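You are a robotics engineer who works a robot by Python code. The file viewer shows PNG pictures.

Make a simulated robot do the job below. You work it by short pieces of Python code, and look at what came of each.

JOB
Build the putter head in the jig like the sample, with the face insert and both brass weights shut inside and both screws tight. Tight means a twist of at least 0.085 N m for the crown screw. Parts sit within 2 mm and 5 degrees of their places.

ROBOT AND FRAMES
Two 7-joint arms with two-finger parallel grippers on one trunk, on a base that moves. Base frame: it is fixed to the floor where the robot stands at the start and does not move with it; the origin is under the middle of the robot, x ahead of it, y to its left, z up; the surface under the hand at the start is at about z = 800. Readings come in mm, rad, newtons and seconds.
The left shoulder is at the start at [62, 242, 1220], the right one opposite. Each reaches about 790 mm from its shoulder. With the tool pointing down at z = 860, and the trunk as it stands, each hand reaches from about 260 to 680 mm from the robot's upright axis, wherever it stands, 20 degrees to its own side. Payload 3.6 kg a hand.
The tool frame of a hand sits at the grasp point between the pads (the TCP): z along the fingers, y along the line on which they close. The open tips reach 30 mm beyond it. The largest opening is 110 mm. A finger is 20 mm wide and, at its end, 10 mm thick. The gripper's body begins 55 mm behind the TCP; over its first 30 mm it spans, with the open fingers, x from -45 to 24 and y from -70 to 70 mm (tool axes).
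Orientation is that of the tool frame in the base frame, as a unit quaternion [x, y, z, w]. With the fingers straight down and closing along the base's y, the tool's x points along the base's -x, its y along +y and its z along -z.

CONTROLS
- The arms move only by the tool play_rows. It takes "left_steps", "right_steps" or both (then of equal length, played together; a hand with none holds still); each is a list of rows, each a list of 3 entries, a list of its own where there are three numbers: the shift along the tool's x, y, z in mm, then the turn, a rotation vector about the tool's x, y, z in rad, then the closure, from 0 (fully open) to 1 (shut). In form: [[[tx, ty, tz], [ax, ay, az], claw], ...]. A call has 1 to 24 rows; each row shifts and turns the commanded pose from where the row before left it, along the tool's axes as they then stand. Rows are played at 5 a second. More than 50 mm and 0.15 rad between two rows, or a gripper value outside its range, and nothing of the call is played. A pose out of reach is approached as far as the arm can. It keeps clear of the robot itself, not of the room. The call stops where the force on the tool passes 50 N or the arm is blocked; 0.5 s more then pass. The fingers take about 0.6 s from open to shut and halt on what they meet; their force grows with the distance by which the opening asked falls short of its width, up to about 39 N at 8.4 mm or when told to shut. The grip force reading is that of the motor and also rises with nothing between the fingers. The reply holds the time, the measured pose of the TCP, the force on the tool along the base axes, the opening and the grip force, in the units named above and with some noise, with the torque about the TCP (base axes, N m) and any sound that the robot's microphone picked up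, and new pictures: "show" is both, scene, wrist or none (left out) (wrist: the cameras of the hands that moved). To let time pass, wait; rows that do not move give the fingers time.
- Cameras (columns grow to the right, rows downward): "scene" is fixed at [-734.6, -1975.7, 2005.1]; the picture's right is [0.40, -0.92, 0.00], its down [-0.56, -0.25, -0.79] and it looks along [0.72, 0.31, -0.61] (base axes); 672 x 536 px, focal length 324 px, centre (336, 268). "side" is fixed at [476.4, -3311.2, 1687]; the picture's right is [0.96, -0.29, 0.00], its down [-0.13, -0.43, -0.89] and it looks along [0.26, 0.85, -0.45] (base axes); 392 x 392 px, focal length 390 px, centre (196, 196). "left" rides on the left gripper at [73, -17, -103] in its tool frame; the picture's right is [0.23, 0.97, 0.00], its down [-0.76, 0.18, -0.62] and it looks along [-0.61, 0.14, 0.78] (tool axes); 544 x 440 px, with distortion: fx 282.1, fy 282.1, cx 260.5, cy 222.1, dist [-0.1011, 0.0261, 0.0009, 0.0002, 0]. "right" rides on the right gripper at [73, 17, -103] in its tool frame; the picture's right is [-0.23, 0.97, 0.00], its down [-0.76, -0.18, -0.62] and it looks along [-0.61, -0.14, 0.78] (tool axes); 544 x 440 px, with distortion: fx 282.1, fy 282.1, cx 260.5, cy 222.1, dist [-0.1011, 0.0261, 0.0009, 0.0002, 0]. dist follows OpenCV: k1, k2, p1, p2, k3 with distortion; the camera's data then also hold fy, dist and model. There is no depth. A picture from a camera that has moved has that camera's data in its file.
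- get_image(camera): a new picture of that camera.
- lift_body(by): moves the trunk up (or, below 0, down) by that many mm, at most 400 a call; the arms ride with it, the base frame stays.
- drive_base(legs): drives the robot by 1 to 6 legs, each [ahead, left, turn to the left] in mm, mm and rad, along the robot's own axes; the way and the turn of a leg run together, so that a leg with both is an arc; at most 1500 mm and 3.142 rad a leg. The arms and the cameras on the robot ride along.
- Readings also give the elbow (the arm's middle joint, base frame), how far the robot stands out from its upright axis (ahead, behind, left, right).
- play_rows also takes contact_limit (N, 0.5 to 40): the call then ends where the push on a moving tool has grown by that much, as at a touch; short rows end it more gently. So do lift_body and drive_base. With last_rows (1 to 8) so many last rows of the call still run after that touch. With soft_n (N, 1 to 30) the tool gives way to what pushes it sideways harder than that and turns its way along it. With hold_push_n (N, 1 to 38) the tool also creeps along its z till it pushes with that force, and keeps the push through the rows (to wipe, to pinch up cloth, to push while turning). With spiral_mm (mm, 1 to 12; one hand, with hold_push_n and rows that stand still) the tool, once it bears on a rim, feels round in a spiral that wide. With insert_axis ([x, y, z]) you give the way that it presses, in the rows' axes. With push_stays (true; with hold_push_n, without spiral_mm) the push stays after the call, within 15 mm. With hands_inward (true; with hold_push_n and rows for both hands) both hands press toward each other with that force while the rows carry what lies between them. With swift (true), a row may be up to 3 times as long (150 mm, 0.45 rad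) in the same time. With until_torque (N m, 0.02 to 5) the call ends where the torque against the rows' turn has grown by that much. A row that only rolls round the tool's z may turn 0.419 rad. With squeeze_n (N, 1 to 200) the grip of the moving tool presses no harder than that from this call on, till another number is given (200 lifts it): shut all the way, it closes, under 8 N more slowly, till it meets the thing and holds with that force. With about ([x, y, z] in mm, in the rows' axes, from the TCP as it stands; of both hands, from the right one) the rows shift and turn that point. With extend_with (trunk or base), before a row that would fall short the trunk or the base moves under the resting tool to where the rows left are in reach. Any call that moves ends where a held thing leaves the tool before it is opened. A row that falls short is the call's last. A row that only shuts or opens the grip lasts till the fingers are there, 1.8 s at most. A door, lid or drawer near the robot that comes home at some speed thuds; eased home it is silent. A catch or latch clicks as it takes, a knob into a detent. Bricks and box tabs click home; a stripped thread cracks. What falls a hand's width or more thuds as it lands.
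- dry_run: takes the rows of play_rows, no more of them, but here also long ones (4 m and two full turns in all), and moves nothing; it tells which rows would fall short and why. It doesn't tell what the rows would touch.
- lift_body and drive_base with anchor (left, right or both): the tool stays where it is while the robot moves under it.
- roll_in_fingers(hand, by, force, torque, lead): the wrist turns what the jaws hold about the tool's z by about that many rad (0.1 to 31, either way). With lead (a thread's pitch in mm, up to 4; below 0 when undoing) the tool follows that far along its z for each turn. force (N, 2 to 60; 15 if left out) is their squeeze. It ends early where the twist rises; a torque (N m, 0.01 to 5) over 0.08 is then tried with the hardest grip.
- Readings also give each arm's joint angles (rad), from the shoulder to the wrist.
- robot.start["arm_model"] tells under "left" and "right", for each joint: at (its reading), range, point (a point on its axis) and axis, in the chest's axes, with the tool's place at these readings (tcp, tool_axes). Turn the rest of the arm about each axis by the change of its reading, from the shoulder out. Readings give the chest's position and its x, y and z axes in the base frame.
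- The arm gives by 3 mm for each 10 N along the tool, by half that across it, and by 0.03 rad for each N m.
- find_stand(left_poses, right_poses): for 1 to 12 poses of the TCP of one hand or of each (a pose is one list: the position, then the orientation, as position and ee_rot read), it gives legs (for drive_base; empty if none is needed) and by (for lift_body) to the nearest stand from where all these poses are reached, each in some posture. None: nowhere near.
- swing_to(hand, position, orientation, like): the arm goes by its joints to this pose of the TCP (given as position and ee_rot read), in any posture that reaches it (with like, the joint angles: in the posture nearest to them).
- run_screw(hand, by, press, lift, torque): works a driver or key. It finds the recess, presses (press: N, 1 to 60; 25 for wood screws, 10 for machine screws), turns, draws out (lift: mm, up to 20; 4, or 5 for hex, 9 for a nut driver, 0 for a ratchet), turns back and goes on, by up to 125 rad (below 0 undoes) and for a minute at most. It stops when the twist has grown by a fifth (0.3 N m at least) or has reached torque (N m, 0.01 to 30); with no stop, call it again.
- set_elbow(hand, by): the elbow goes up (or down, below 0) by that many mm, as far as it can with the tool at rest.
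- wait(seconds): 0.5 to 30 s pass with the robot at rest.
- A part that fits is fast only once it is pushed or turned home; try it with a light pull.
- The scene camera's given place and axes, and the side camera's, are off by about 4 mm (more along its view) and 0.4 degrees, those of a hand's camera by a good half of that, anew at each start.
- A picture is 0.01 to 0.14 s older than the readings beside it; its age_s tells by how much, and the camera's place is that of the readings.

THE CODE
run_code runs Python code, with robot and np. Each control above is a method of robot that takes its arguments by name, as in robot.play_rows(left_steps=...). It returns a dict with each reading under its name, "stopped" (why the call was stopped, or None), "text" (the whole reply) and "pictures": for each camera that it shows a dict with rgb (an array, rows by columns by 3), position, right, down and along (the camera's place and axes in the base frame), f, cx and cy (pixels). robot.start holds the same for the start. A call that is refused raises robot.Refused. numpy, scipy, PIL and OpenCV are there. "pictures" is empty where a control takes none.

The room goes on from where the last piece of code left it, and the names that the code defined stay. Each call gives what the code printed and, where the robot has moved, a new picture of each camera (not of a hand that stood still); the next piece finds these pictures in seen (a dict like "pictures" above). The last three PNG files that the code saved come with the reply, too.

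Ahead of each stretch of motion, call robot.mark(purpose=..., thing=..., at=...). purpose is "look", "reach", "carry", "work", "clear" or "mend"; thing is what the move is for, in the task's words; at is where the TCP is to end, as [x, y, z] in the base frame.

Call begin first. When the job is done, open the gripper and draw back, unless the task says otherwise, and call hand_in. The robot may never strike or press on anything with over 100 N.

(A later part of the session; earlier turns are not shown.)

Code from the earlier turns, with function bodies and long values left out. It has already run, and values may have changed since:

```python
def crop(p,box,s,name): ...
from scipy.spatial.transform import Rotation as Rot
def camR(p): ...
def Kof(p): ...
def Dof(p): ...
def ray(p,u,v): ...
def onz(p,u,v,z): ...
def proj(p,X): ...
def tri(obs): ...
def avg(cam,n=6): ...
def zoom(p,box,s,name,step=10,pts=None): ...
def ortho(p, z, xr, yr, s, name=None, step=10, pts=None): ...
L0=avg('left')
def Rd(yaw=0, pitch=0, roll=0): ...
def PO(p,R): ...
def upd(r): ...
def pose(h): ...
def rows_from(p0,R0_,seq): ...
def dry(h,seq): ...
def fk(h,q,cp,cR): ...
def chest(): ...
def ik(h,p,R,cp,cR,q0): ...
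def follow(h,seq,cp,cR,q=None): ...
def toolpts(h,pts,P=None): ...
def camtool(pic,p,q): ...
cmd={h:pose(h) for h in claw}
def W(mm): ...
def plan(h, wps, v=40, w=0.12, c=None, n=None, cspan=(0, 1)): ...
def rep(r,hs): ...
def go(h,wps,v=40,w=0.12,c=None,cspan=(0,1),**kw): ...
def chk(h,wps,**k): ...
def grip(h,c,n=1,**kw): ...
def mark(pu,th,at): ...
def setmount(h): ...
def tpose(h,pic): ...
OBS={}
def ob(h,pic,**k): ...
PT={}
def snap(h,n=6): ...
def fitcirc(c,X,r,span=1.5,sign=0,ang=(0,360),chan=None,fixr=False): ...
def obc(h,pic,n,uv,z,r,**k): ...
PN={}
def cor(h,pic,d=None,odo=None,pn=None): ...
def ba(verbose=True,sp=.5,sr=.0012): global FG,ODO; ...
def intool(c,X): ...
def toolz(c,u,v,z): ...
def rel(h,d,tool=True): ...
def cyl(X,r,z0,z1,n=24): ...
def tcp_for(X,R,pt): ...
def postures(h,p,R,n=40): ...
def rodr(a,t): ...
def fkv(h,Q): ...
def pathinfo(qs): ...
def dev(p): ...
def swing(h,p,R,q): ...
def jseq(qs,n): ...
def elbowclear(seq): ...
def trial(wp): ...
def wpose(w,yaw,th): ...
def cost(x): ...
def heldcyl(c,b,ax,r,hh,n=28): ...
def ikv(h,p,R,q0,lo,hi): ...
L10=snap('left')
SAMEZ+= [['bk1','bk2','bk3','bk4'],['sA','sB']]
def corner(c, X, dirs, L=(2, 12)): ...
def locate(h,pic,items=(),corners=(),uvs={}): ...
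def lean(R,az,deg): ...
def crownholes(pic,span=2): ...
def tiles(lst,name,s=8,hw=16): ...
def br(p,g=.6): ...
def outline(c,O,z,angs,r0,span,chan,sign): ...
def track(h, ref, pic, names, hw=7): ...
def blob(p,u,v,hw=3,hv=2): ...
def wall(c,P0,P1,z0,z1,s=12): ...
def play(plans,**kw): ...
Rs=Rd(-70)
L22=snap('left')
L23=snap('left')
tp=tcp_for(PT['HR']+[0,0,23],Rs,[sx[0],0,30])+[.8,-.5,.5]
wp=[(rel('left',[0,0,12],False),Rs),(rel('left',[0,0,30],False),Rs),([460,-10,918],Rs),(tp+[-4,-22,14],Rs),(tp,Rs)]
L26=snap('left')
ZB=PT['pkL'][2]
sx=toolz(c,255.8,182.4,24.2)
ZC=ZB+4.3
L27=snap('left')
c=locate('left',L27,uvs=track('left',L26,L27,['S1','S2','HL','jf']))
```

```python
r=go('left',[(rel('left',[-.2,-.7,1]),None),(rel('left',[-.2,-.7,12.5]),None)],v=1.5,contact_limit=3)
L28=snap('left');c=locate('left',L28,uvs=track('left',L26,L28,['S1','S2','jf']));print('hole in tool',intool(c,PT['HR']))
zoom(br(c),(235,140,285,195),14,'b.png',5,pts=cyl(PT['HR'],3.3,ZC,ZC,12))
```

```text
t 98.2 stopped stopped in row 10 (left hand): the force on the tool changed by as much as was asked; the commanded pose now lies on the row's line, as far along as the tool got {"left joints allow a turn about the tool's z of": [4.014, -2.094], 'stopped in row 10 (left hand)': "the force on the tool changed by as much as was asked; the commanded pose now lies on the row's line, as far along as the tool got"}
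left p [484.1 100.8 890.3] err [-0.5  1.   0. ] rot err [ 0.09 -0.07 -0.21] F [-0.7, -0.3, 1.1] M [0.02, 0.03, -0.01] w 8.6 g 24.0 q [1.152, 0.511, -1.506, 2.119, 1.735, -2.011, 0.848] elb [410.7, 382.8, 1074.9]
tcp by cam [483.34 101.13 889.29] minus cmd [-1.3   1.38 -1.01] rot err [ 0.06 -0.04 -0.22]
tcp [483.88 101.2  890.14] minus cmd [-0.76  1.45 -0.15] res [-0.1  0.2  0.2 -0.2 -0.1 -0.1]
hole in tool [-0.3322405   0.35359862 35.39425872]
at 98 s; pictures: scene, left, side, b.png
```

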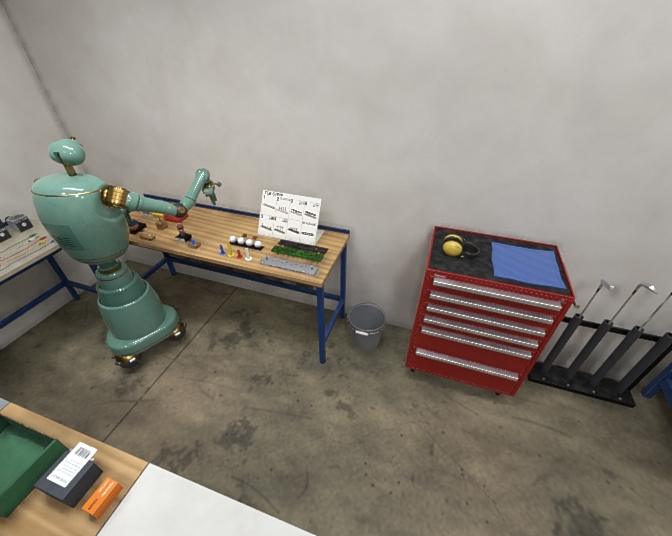

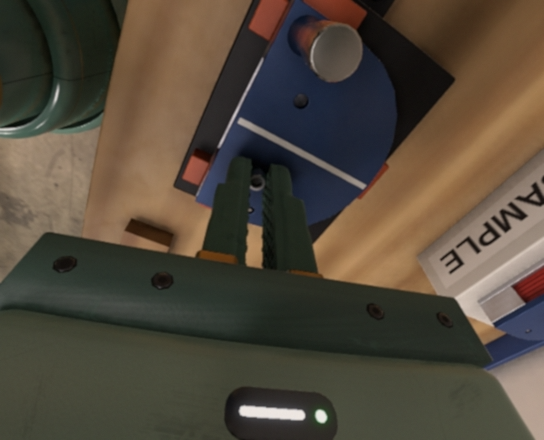

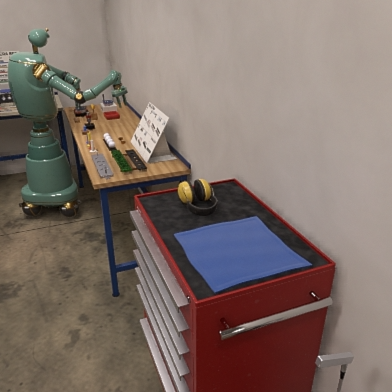

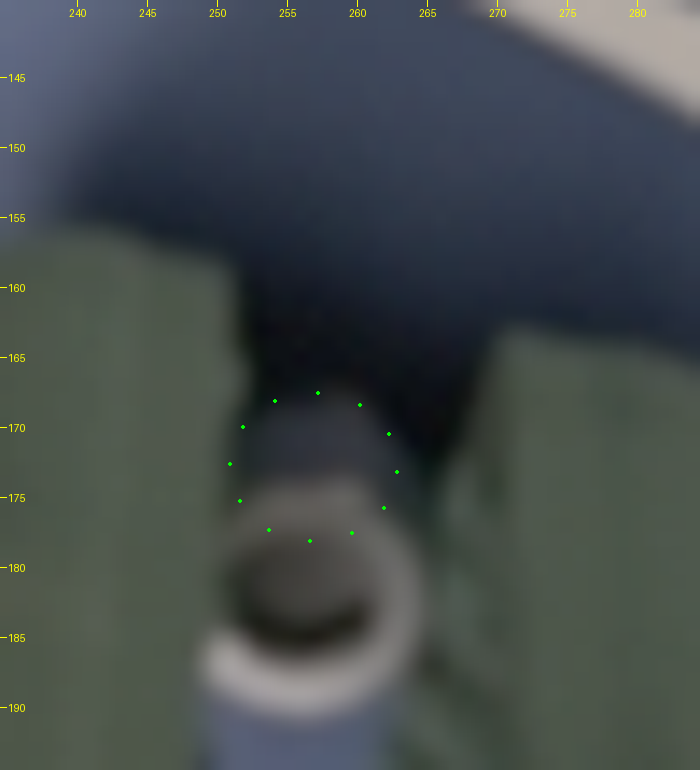

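```python
mark('clear','crown screw',rel('left',[0,0,25],False))
r=grip('left',W(22))
L29=snap('left');c=locate('left',L29,uvs=track('left',L26,L29,['S1','S2','jf']))
zoom(br(c),(230,150,290,205),12,'a.png',5,pts=cyl(PT['HR'],5,ZC+5.3,ZC+11.3,12))
sB=np.mean([onz(cor(h,p),u,v,824) for h,p,u,v in OBS['sB']],0);print(sB)
g=np.array([sB[0]+.5,sB[1]-1,849.8])
wp=[(rel('left',[0,0,22],False),Rs),([478,50,918],Rs),([460,-60,895],Rs),(g+[0,0,18],Rs)]
chk('left',wp+[(g,Rs)],v=28)
mark('reach','crown screw',g)
r=go('left',wp,v=28)
L30=snap('left');c=locate('left',L30,uvs=track('left',L23,L30,['bk1','bk3','kb1']))
X=fitcirc(c,sB,5,chan=(0,0,1),sign=-1,span=1.8);print(X,intool(c,X[0]))
zoom(br(c),(225,130,295,200),10,'b.png',5,pts=cyl(X[0],5,818,824,12))
```

```text
t 98.8 stopped None {'left_mean force': [-0.16, -0.13, 0.71], 'right_mean force': [0.04, 0.12, -0.32], "left joints allow a turn about the tool's z of": [4.014, -2.094]}
left p [484.3 100.6 890.4] err [-0.3  0.8  0.1] rot err [ 0.16  0.03 -0.05] F [-0.1, -0.3, -0.4] M [0.0, 0.01, 0.01] w 21.9 g 0.0 q [1.154, 0.511, -1.506, 2.119, 1.737, -2.011, 0.848] elb [414.2, 380.4, 1075.4]
tcp by cam [483.47 100.85 889.35] minus cmd [-1.17  1.1  -0.94] rot err [ 0.06  0.01 -0.2 ]
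tcp [484.06 100.99 890.23] minus cmd [-0.58  1.23 -0.06] res [-0.1  0.3  0.2 -0.2 -0.1 -0.1]
[455.90258525 -91.66968747 824.        ]
left 11 every row is in reach
t 101.5 stopped None {"left joints allow a turn about the tool's z of": [4.014, -1.92]}
left p [455.6 -90.8 866.3] err [-0.8  1.9 -1.5] rot err [ 0.16  0.03 -0.21] F [-1.3, 0.4, 0.2] M [0.03, -0.01, 0.0] w 21.9 g 0.0 q [1.133, -0.101, -1.653, 1.719, 1.688, -2.004, 1.094] elb [456.8, 198.2, 1055.8]
tcp by cam [456.24 -92.52 866.72] minus cmd [-0.16  0.15 -1.08] rot err [ 0.14  0.08 -0.2 ]
tcp [453.69 -91.31 868.55] minus cmd [-2.71  1.36  0.75] res [ 1.7  0.8 -1.3 -0.3  0.1 -0.1]
(array([454.0933772 , -91.87908778, 824.        ]), np.float64(4.744335961669996), 0.05205447439351474) [-0.77841284  0.21747018 44.55177882]
at 101 s; pictures: scene, left, side, a.png, b.png
```

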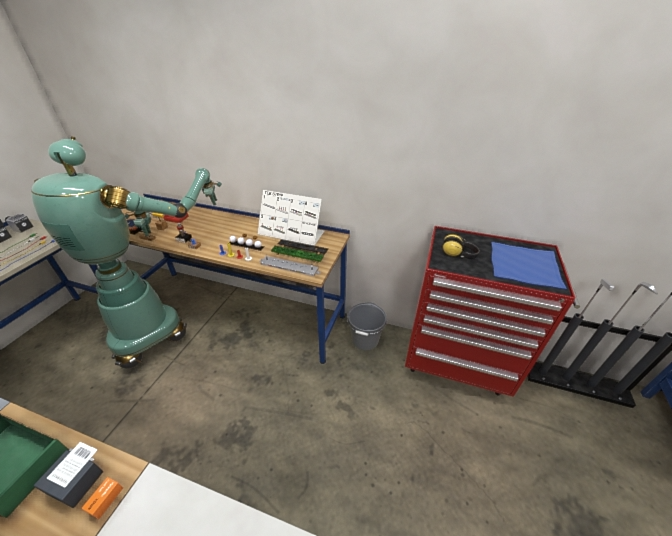

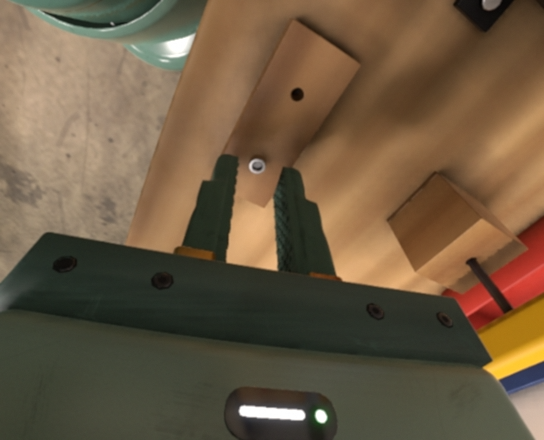

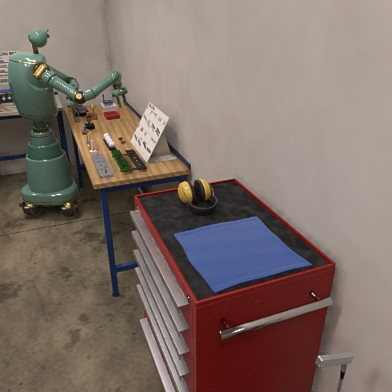

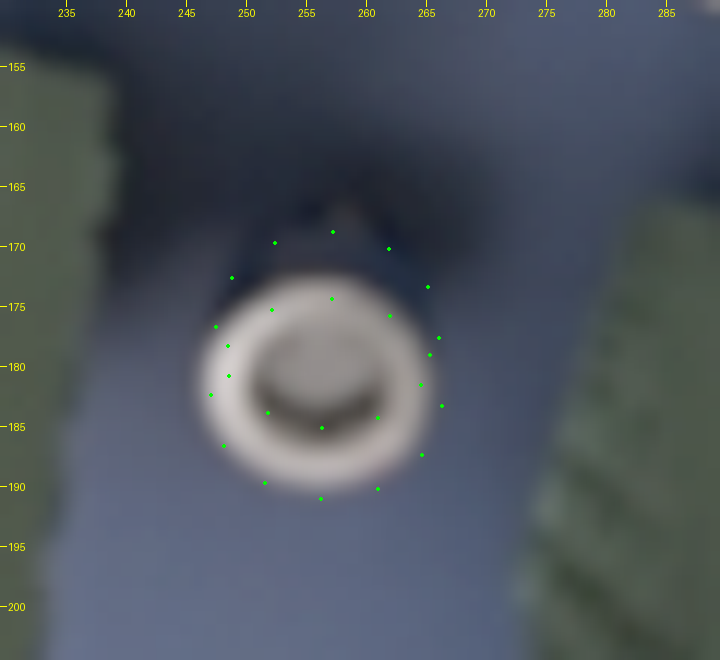

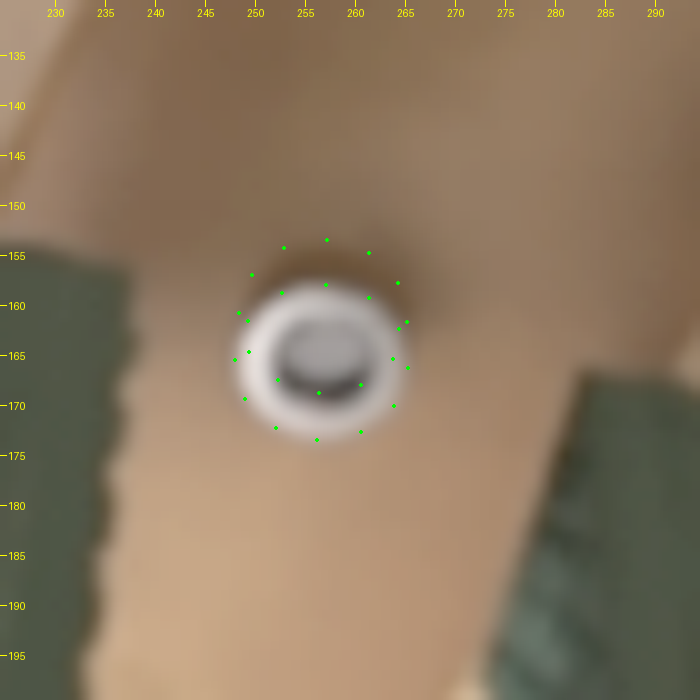

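```python
PN.pop(id(L30),None)
r=go('left',[(rel('left',[0,0,-17.9],False),Rs)],v=5,c=W(17),contact_limit=4)
r=grip('left',1,squeeze_n=15)
L31=snap('left');c=cor('left',L31)
zoom(br(c),(235,140,285,195),14,'a.png',5);zoom(L30,(380,160,544,400),4,'b.png');zoom(L31,(380,160,544,400),4,'c.png')
```

```text
t 103.2 stopped None {"left joints allow a turn about the tool's z of": [4.014, -1.92]}
left p [455.9 -92.  849.7] err [-0.5  0.7 -0.2] rot err [ 0.23  0.12 -0.05] F [0.6, 0.3, 0.3] M [0.0, 0.0, -0.01] w 18.9 g 0.1 q [1.094, -0.098, -1.667, 1.686, 1.628, -1.97, 1.052] elb [449.4, 199.9, 1046.0]
t 104.0 stopped None {'left_mean force': [0.02, 0.2, 0.28], 'right_mean force': [0.15, -0.02, 0.27], "left joints allow a turn about the tool's z of": [4.014, -1.92]}
left p [455.9 -92.5 850. ] err [-0.5  0.2  0.1] rot err [ 0.25 -0.04 -0.21] F [0.5, 0.4, 2.4] M [0.04, 0.0, -0.01] w 8.9 g 14.5 q [1.096, -0.103, -1.67, 1.684, 1.628, -1.972, 1.058] elb [449.8, 196.9, 1046.8]
tcp by cam [455.79 -93.02 850.23] minus cmd [-0.61 -0.35  0.33] rot err [ 0.36 -0.14 -0.06]
at 104 s; pictures: scene, left, side, a.png, b.png, c.png
```

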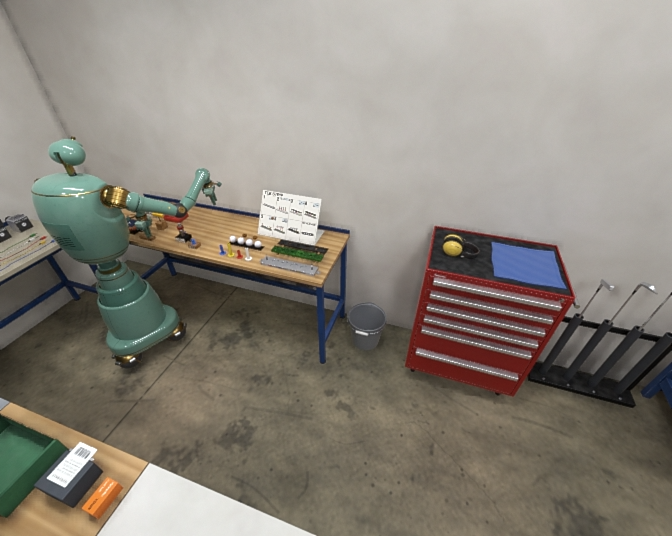

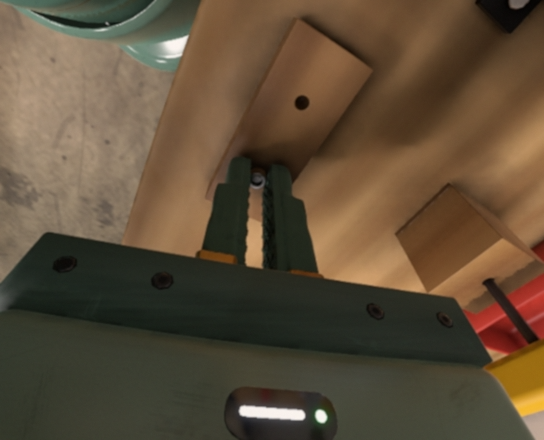

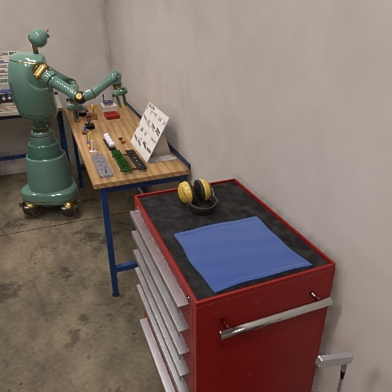

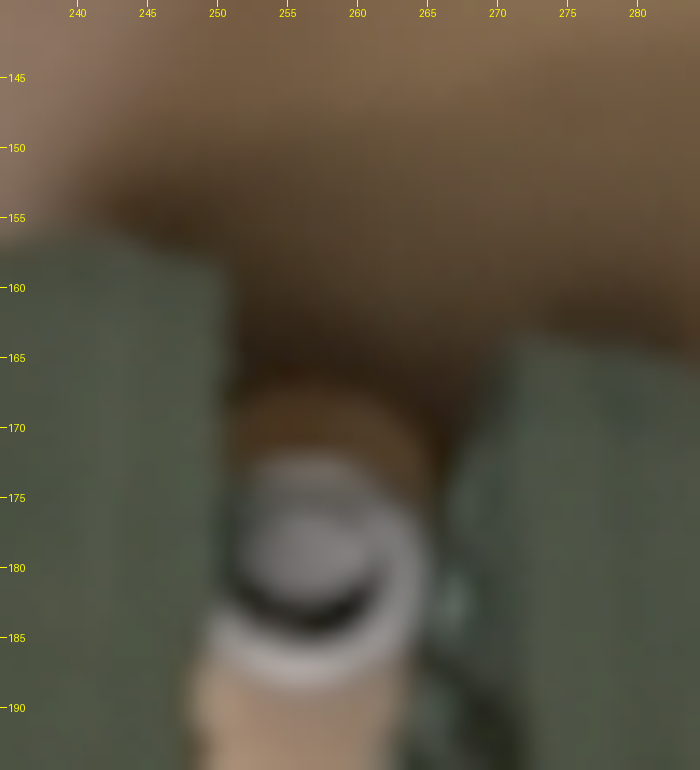

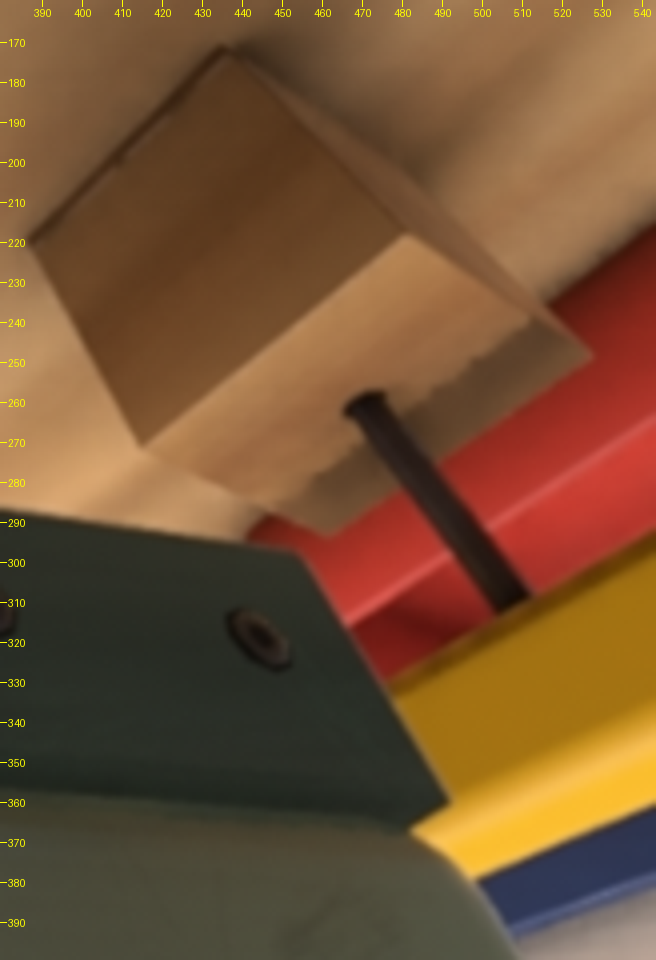

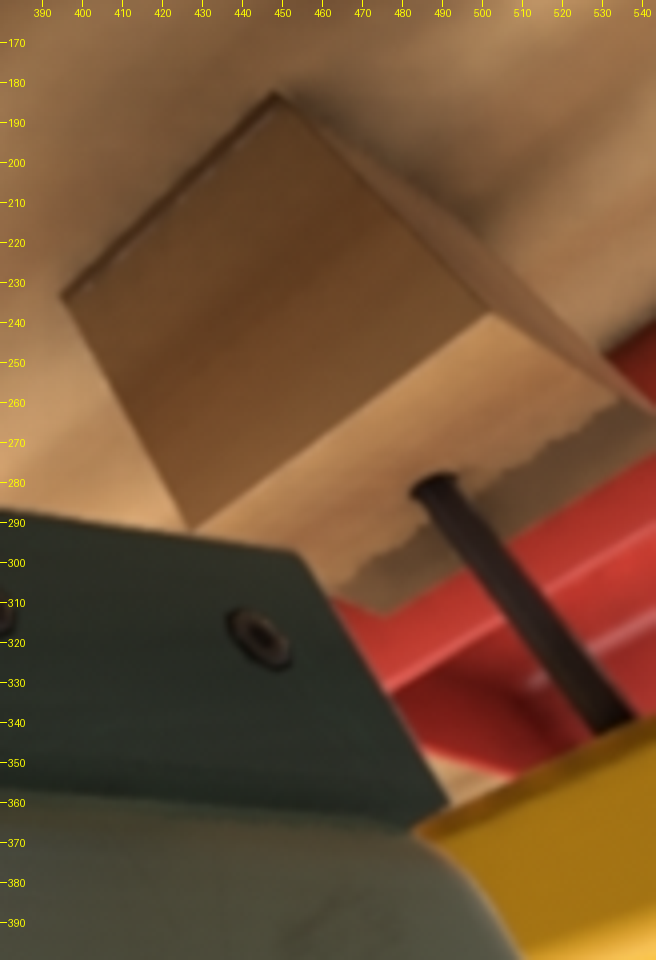

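```python
sx=toolz(c,256.1,180.4,25.6);print(sx)
Rh=Rd(-42)
tp=tcp_for(PT['HL']+[0,0,7],Rh,[sx[0],0,43.4])+[.7,-.8,.3]
wp=[(rel('left',[0,0,12],False),Rs),(rel('left',[0,0,30],False),Rs),([465,-40,922],Rd(-66)),([490,90,930],Rd(-48)),(tp+[6,-12,14],Rh),(tp,Rh)]
chk('left',wp+[(tp-[0,0,16],Rh)],v=28)
mark('carry','crown screw',tp-[0,0,14])
r=go('left',wp,v=28)
L32=snap('left');c=locate('left',L32,uvs=track('left',L26,L32,['S2','jc']));print('hole in tool',intool(c,PT['HL']))
zoom(br(c),(170,70,400,240),5,'a.png',10,pts=cyl(PT['HR'],5,ZC+11.3,ZC+11.3,8)+cyl(PT['HL'],3.3,ZC,ZC,8)+[PT[k] for k in('jr','jf','jc','S1','S2')]);zoom(br(c),(235,140,285,195),14,'b.png',5,pts=cyl(PT['HL'],3.3,ZC,ZC,12))
```

```text
[ 0.51742788 -0.17370744 25.6       ]
left 14 every row is in reach
t 107.1 stopped None {"left joints allow a turn about the tool's z of": [4.363, -1.745]}
left p [481.4 145.2 903.6] err [-0.1  1.7 -1.8] rot err [ 0.26  0.02 -0.09] F [0.4, -0.4, -0.3] M [0.0, -0.02, -0.03] w 8.9 g 14.4 q [1.211, 0.661, -1.511, 2.203, 1.768, -1.96, 1.26] elb [392.0, 418.5, 1099.0]
tcp by cam [480.74 143.5  906.38] minus cmd [-0.75 -0.05  0.94] rot err [ 0.24 -0.01 -0.03]
tcp [480.61 143.67 905.09] minus cmd [-0.88  0.12 -0.35] res [-3.4 -0.5  0.7  0.6]
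hole in tool [ 0.69691925  0.43665302 50.34965673]
at 107 s; pictures: scene, left, side, a.png, b.png
```

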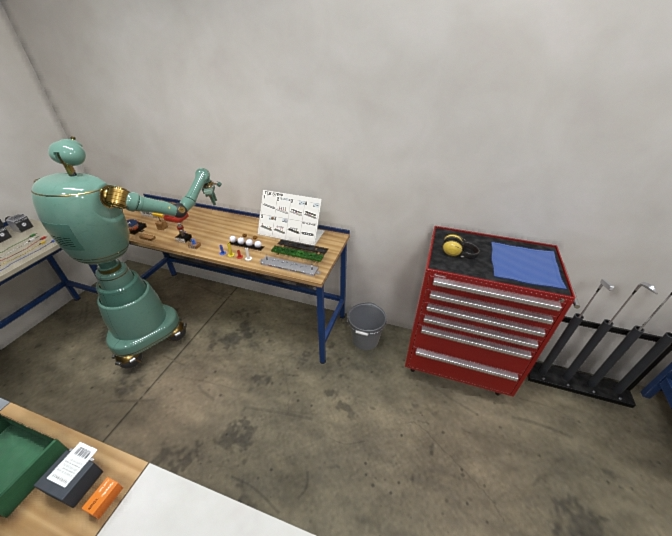

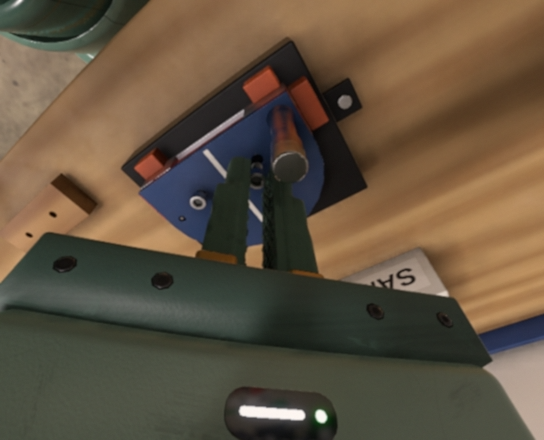

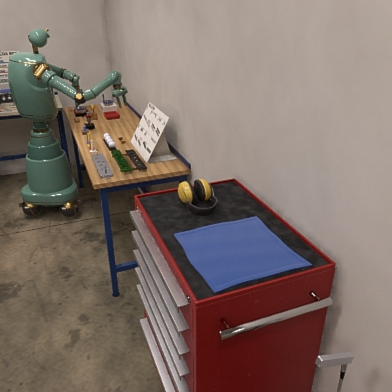

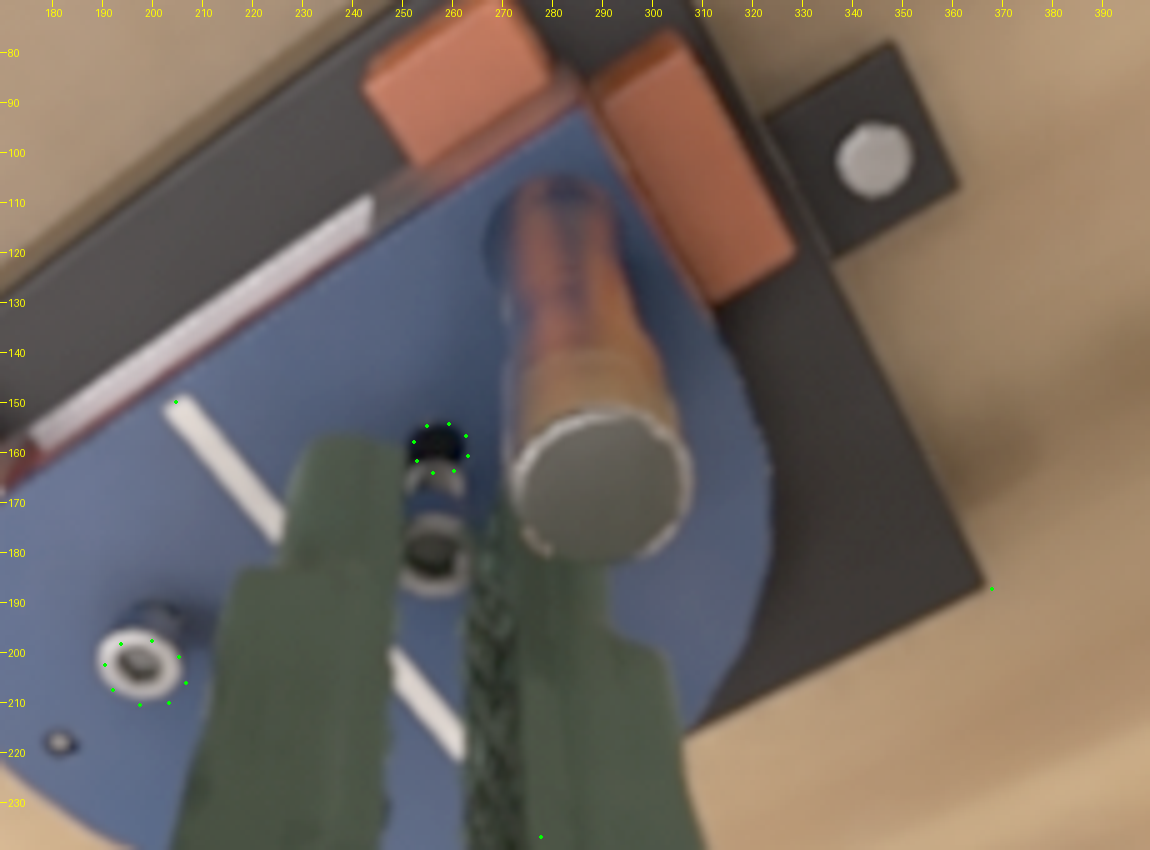

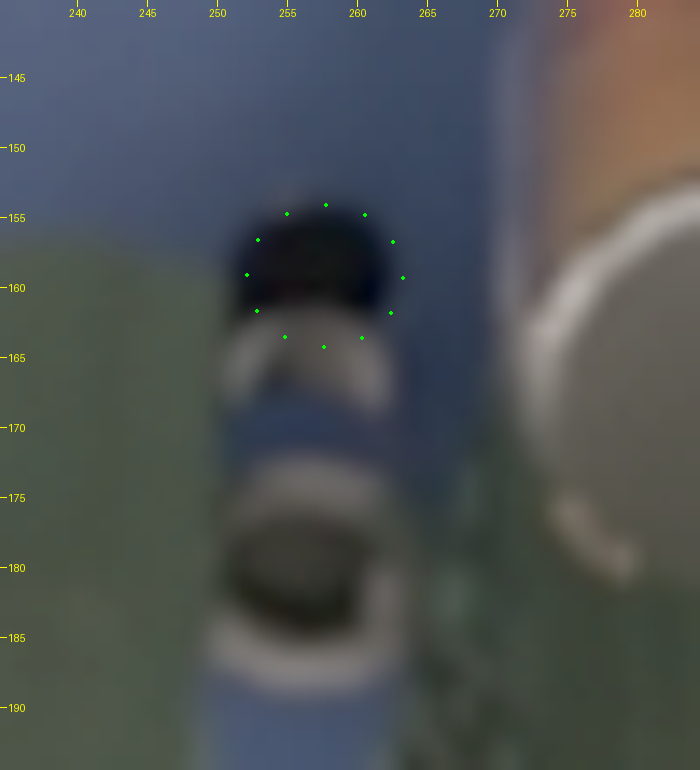

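```python
c=locate('left',L32,uvs=dict(HL=(256.9,158.9),S1=(204.4,149.5),jc=(367,187),ear=(361.8,106.7)));hh=intool(c,PT['HL']);print('hole in tool',hh)
d=np.array([hh[0]-sx[0],hh[1]-sx[1],0])
r=go('left',[(rel('left',d+[0,0,4.8]),None)],v=2.5,contact_limit=3)
L33=snap('left');c=locate('left',L33,uvs=track('left',L32,L33,['S1','jc','ear','jf']));hh=intool(c,PT['HL']);print('hole in tool',hh)
zoom(br(c),(235,140,285,195),14,'a.png',5,pts=cyl(PT['HL'],3.3,ZC,ZC,12))
d=np.array([hh[0]-sx[0],hh[1]-sx[1],0])*.7
r=go('left',[(rel('left',d+[0,0,1]),None),(rel('left',d+[0,0,12]),None)],v=1.5,contact_limit=3)
L34=snap('left');c=locate('left',L34,uvs=track('left',L32,L34,['S1','jc','ear','jf']));print('hole in tool',intool(c,PT['HL']))
zoom(br(c),(235,140,285,195),14,'b.png',5,pts=cyl(PT['HL'],3.3,ZC,ZC,12))
```

```text
tcp [481.04 143.92 905.18] minus cmd [-0.45  0.37 -0.27] res [ 0.1 -0.1 -0.3 -0.   0.4 -0.  -0.2  0.4]
hole in tool [ 8.69113814e-01 -1.70758004e-02  5.04364753e+01]
t 108.3 stopped None {"left joints allow a turn about the tool's z of": [4.363, -1.745]}
left p [481.  143.9 899.3] err [-0.3  0.  -1.3] rot err [ 0.26  0.02 -0.2 ] F [-0.3, -0.1, 0.1] M [-0.03, -0.01, 0.02] w 8.9 g 14.9 q [1.199, 0.66, -1.513, 2.194, 1.749, -1.953, 1.248] elb [389.7, 424.2, 1095.4]
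tcp by cam [481.32 143.97 901.08] minus cmd [-0.01  0.07  0.43] rot err [ 0.29 -0.03 -0.14]
tcp [480.98 144.27 899.95] minus cmd [-0.36  0.37 -0.7 ] res [ 0.1  0.2 -0.  -0.1  0.  -0.2 -0.   0. ]
hole in tool [ 0.5640983  -0.24643985 45.20453816]
t 110.7 stopped stopped in row 9 (left hand): the force on the tool changed by as much as was asked; the commanded pose now lies on the row's line, as far along as the tool got {"left joints allow a turn about the tool's z of": [4.538, -1.745], 'stopped in row 9 (left hand)': "the force on the tool changed by as much as was asked; the commanded pose now lies on the row's line, as far along as the tool got"}
left p [480.3 144.3 892.3] err [-1.   0.4  0. ] rot err [ 0.4   0.09 -0.09] F [-2.0, 1.2, 1.9] M [0.03, 0.03, 0.0] w 8.9 g 14.8 q [1.178, 0.66, -1.517, 2.18, 1.721, -1.939, 1.23] elb [387.9, 420.6, 1090.9]
tcp by cam [480.74 144.25 891.89] minus cmd [-0.54  0.37 -0.4 ] rot err [ 0.3   0.03 -0.08]
tcp [480.81 144.55 891.78] minus cmd [-0.47  0.66 -0.51] res [-0.2 -0.1 -0.   0.1  0.  -0.1  0.3  0.1]
hole in tool [ 0.24855561 -0.30652242 37.03407344]
at 111 s; pictures: scene, left, side, a.png, b.png
```

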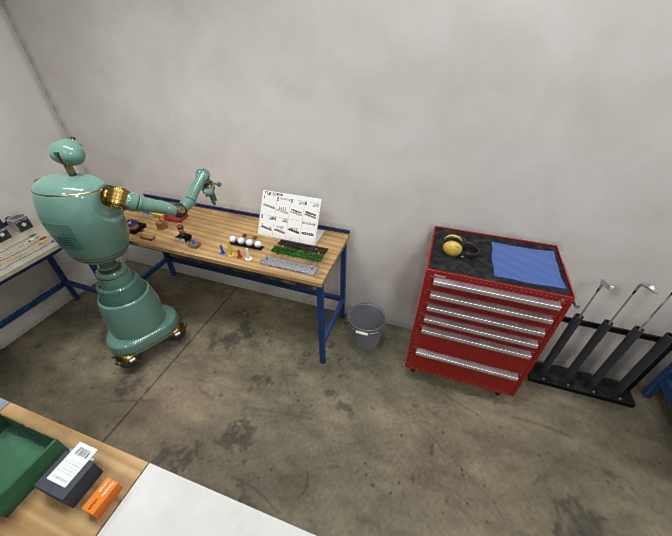

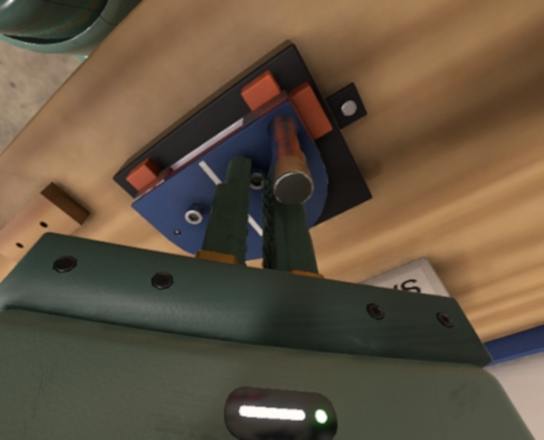

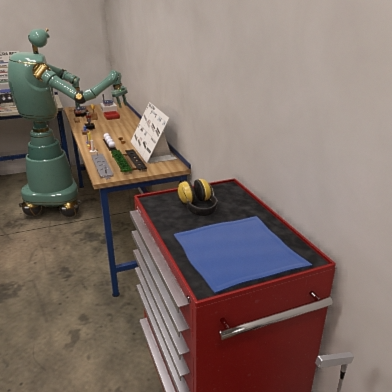

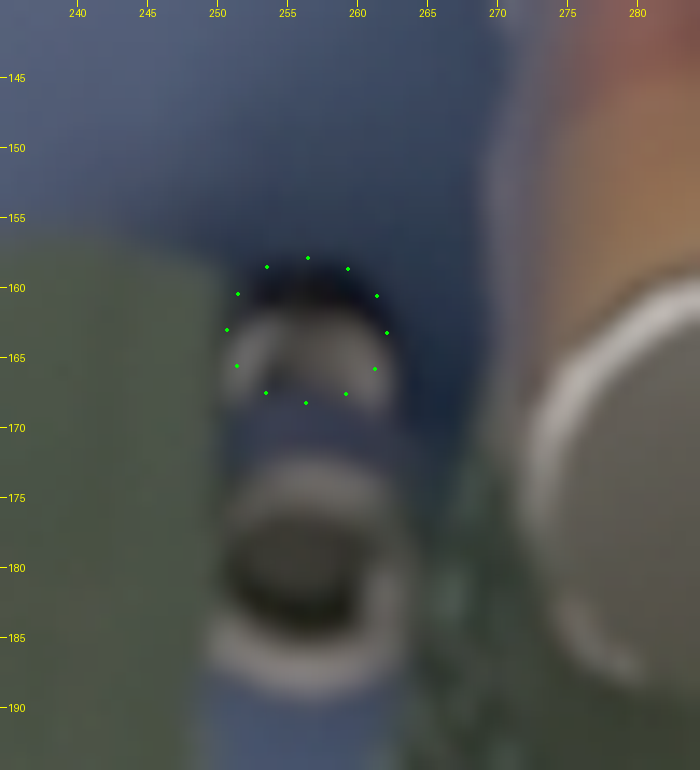

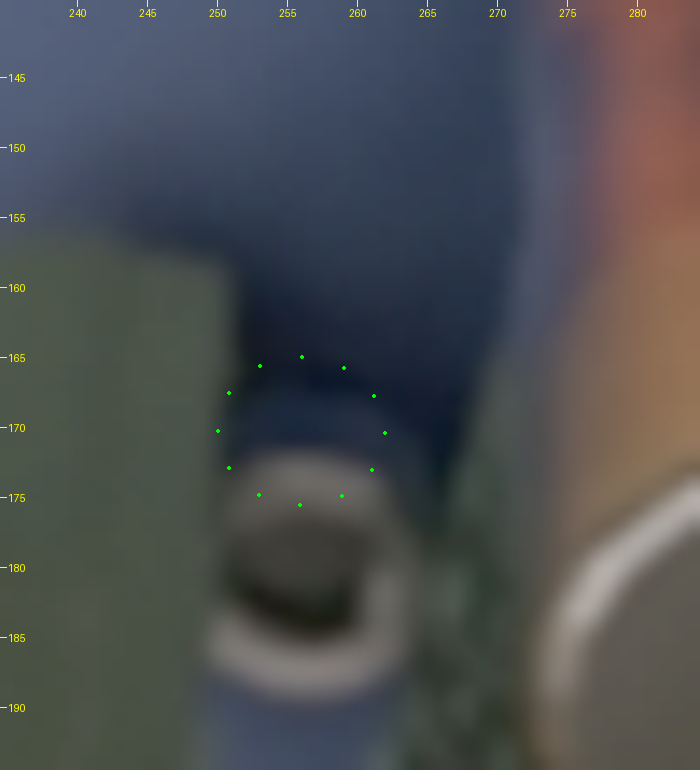

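```python
ob('left',L30,kh=(470.3,260.3),kb1=(481,217.5),kb0=(435,170.5),kb2=(414,271.3),kb3=(528,248.3),kb4=(461.5,293.5))
ob('left',L31,kh=(487.8,281),kb1=(502.3,237.3),kb0=(448,182),kb2=(426.5,292.7),kb4=(475,313))
ob('left',L0,kb2=(41.3,164.7));ob('left',L10,kb3=(373.7,177))
SAMEZ.append(['kh','kb1','kb2','kb3','kb4']);keep={n:PT[n].copy() for n in('HL','HR','S1','S2')}
ba(['kh','kb0','kb1','kb2','kb3','kb4','hL','hR'],sp=.8);PT.update(keep)
def box(C,yaw,hx,hy,z0,z1):
    Q=Rot.from_euler('z',yaw,degrees=True);o=[]
    for z in(z0,z1):
        for x in(-hx,hx): o+=[[x,y,z] for y in np.linspace(-hy,hy,10)]
    return list(Q.apply(o)+[C[0],C[1],0])+[[C[0],C[1],z] for z in np.linspace(855,z0,6)]
pts=box(PT['kh'],4.7,10,43,896,916)
zoom(cor('left',L0),(0,160,90,235),9,'a.png',pts=pts);zoom(cor('left',L10),(310,160,410,260),8,'b.png',pts=pts);zoom(cor('left',L30),(440,240,544,400),5,'c.png',pts=pts)
```

```text
L [0.09 1.71 0.23] [-0.02 -0.07 -0.28] R [-2.27  0.24  0.63] [-0.09 -0.19  0.03] fing [-0.37  0.66 -0.23] odo [-7.683e-01  9.548e-01 -3.000e-04] cost 164.2 271 sd [0.33 0.26 0.66] [0.4  0.3  0.66]
{'L0': [-0.1, 0.1, 1.0], 'L1': [0.1, -0.4, 0.2], 'L4': [0.6, -1.3, 0.6], 'L5': [-0.1, -1.0, 0.4], 'R8': [-0.5, -0.0, -0.6], 'R7': [0.4, -0.7, -0.3], 'L8': [0.3, -0.3, 0.3], 'L13': [-1.2, 0.4, -0.8], 'L22': [0.5, -0.4, 0.6], 'R16': [0.1, -1.1, 0.4], 'L15': [0.2, 1.6, 0.0], 'L2': [-0.1, 0.3, -0.3], 'L3': [0.6, -0.1, 0.0], 'R1': [0.6, 0.1, 0.2], 'R2': [-0.1, 1.3, 0.6], 'R12': [0.1, -0.4, 0.5], 'R13': [-0.4, 0.0, -0.5], 'R3': [-0.4, -0.6, -0.3], 'R4': [0.2, -0.2, -0.5], 'L23': [-0.5, -0.2, -0.9], 'L10': [-1.1, 0.8, 0.5], 'L11': [0.5, 2.0, -0.6], 'L12': [0.1, -0.9, 0.2], 'L30': [-0.1, 0.9, 0.1], 'L31': [0.3, 0.4, -0.8], 'L26': [-0.3, 0.5, 0.0]}
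hL [479.9 144.7 850.5] [0.3 0.3 0.7] [0.3, 0.2, 0.1, 0.2, 0.2, 0.0, 0.4, 0.2]
hR [483.6 100.8 850.5] [0.3 0.4 0.7] [0.3, 0.1, 0.1]
kb1 [565.8 -35.7 854.5] [0.6 0.4 0.9] [0.1, 0.4, 0.2, 0.1, 0.3]
kh [593.  -58.3 854.5] [0.6 0.5 0.9] [0.4, 0.2, 0.4, 0.3]
kb0 [566.4 -35.6 800.8] [0.5 0.4 1. ] [0.2, 0.3, 0.1, 0.2, 0.0, 0.3]
kb2 [569.6 -84.6 854.4] [0.6 0.5 0.9] [0.3, 0.2, 0.5]
kb3 [615.3 -31.3 854.4] [0.7 0.4 0.9] [0.3, 0.4]
kb4 [618.9 -80.5 854.4] [0.9 0.6 0.9] [0.4, 0.4]
at 111 s; pictures: a.png, b.png, c.png
```

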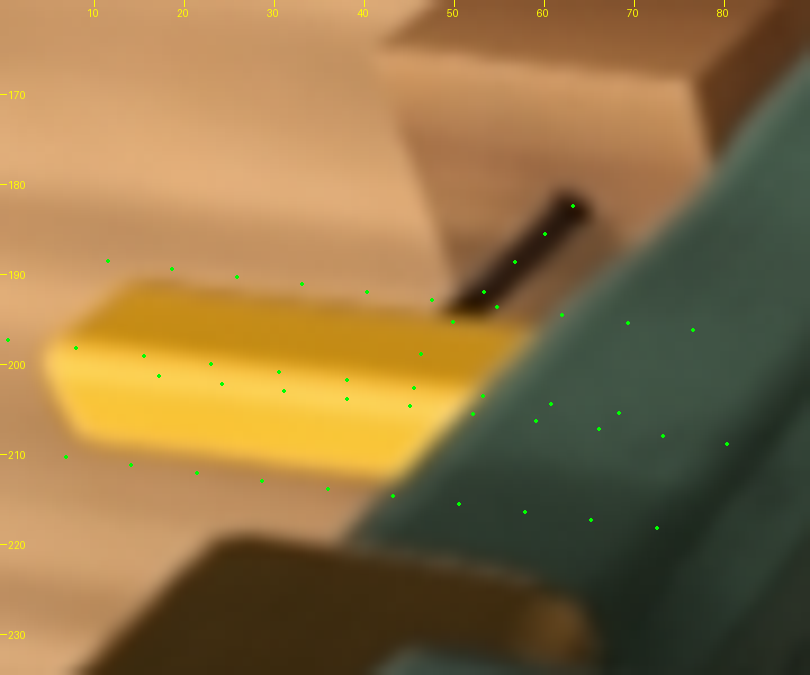

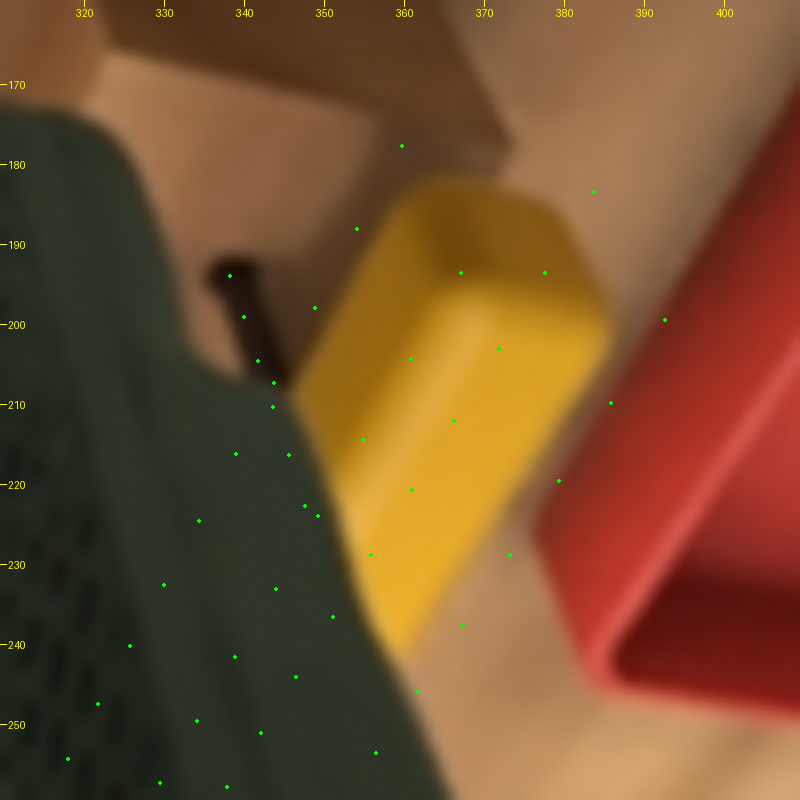

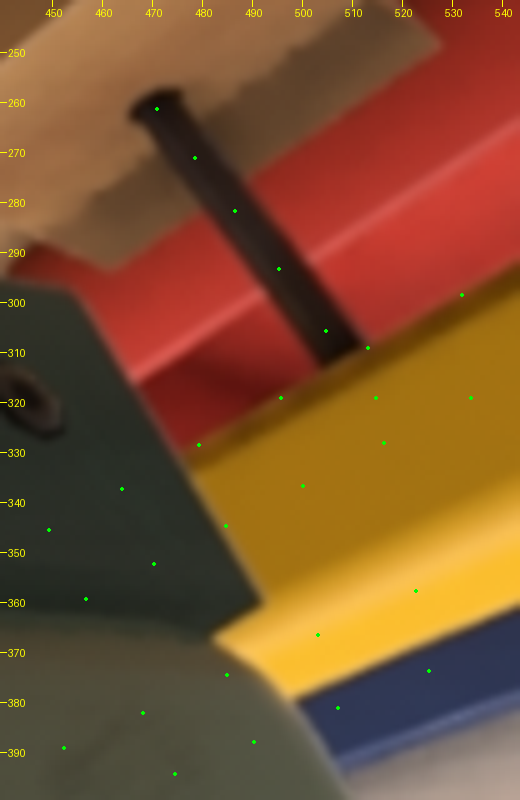

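```python
mark('clear','crown screw',rel('left',[0,0,25],False))
r=grip('left',W(20))
L35=snap('left')
Rk=Rd(-85.3)
wp=[(rel('left',[0,0,18],False),Rh),(rel('left',[22,-32,48],False),Rd(-48)),([565,15,975],Rd(-75)),([593.2,-58.8,962],Rk)]
chk('left',wp+[([593,-58.8,912],Rk),([593,-58.8,1000],Rk)],v=30)
mark('reach','hex key',[593,-58.3,912])
r=go('left',wp,v=30,c=W(44),cspan=(.3,1))
L36=snap('left');c=cor('left',L36)
zoom(br(L35),(170,140,330,250),7,'a.png');zoom(c,(180,60,360,260),5,'b.png',pts=box(PT['kh'],4.7,9,40,896,915)+[PT[k] for k in('kb1','kb2','kb3','kb4')])
```

```text
t 111.0 stopped None {'left_mean force': [-0.56, 0.4, 1.04], 'right_mean force': [-0.16, -0.19, -0.01], "left joints allow a turn about the tool's z of": [4.538, -1.745]}
left p [481.5 145.1 890.5] err [ 0.2  1.2 -1.8] rot err [ 0.4   0.09 -0.09] F [-0.6, 0.5, -0.3] M [0.0, 0.0, 0.01] w 19.8 g 0.1 q [1.176, 0.658, -1.517, 2.178, 1.721, -1.939, 1.229] elb [387.9, 420.6, 1090.9]
tcp by cam [482.05 144.49 891.66] minus cmd [ 0.78  0.61 -0.63] rot err [ 0.41  0.1  -0.04]
left 16 every row is in reach
t 113.7 stopped None {"left joints allow a turn about the tool's z of": [3.84, -3.142]}
left p [591.7 -58.6 960.8] err [-1.5  0.2 -1.2] rot err [-0.01  0.16 -0.  ] F [-0.8, 0.0, -0.6] M [-0.01, -0.02, -0.03] w 44.1 g 0.1 q [1.346, -0.082, -1.393, 1.435, 1.937, -2.131, 0.536] elb [484.0, 211.3, 1120.9]
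tcp by cam [591.93 -59.21 960.89] minus cmd [-1.27 -0.41 -1.11] rot err [0.05 0.18 0.17]
at 114 s; pictures: scene, left, side, a.png, b.png
```

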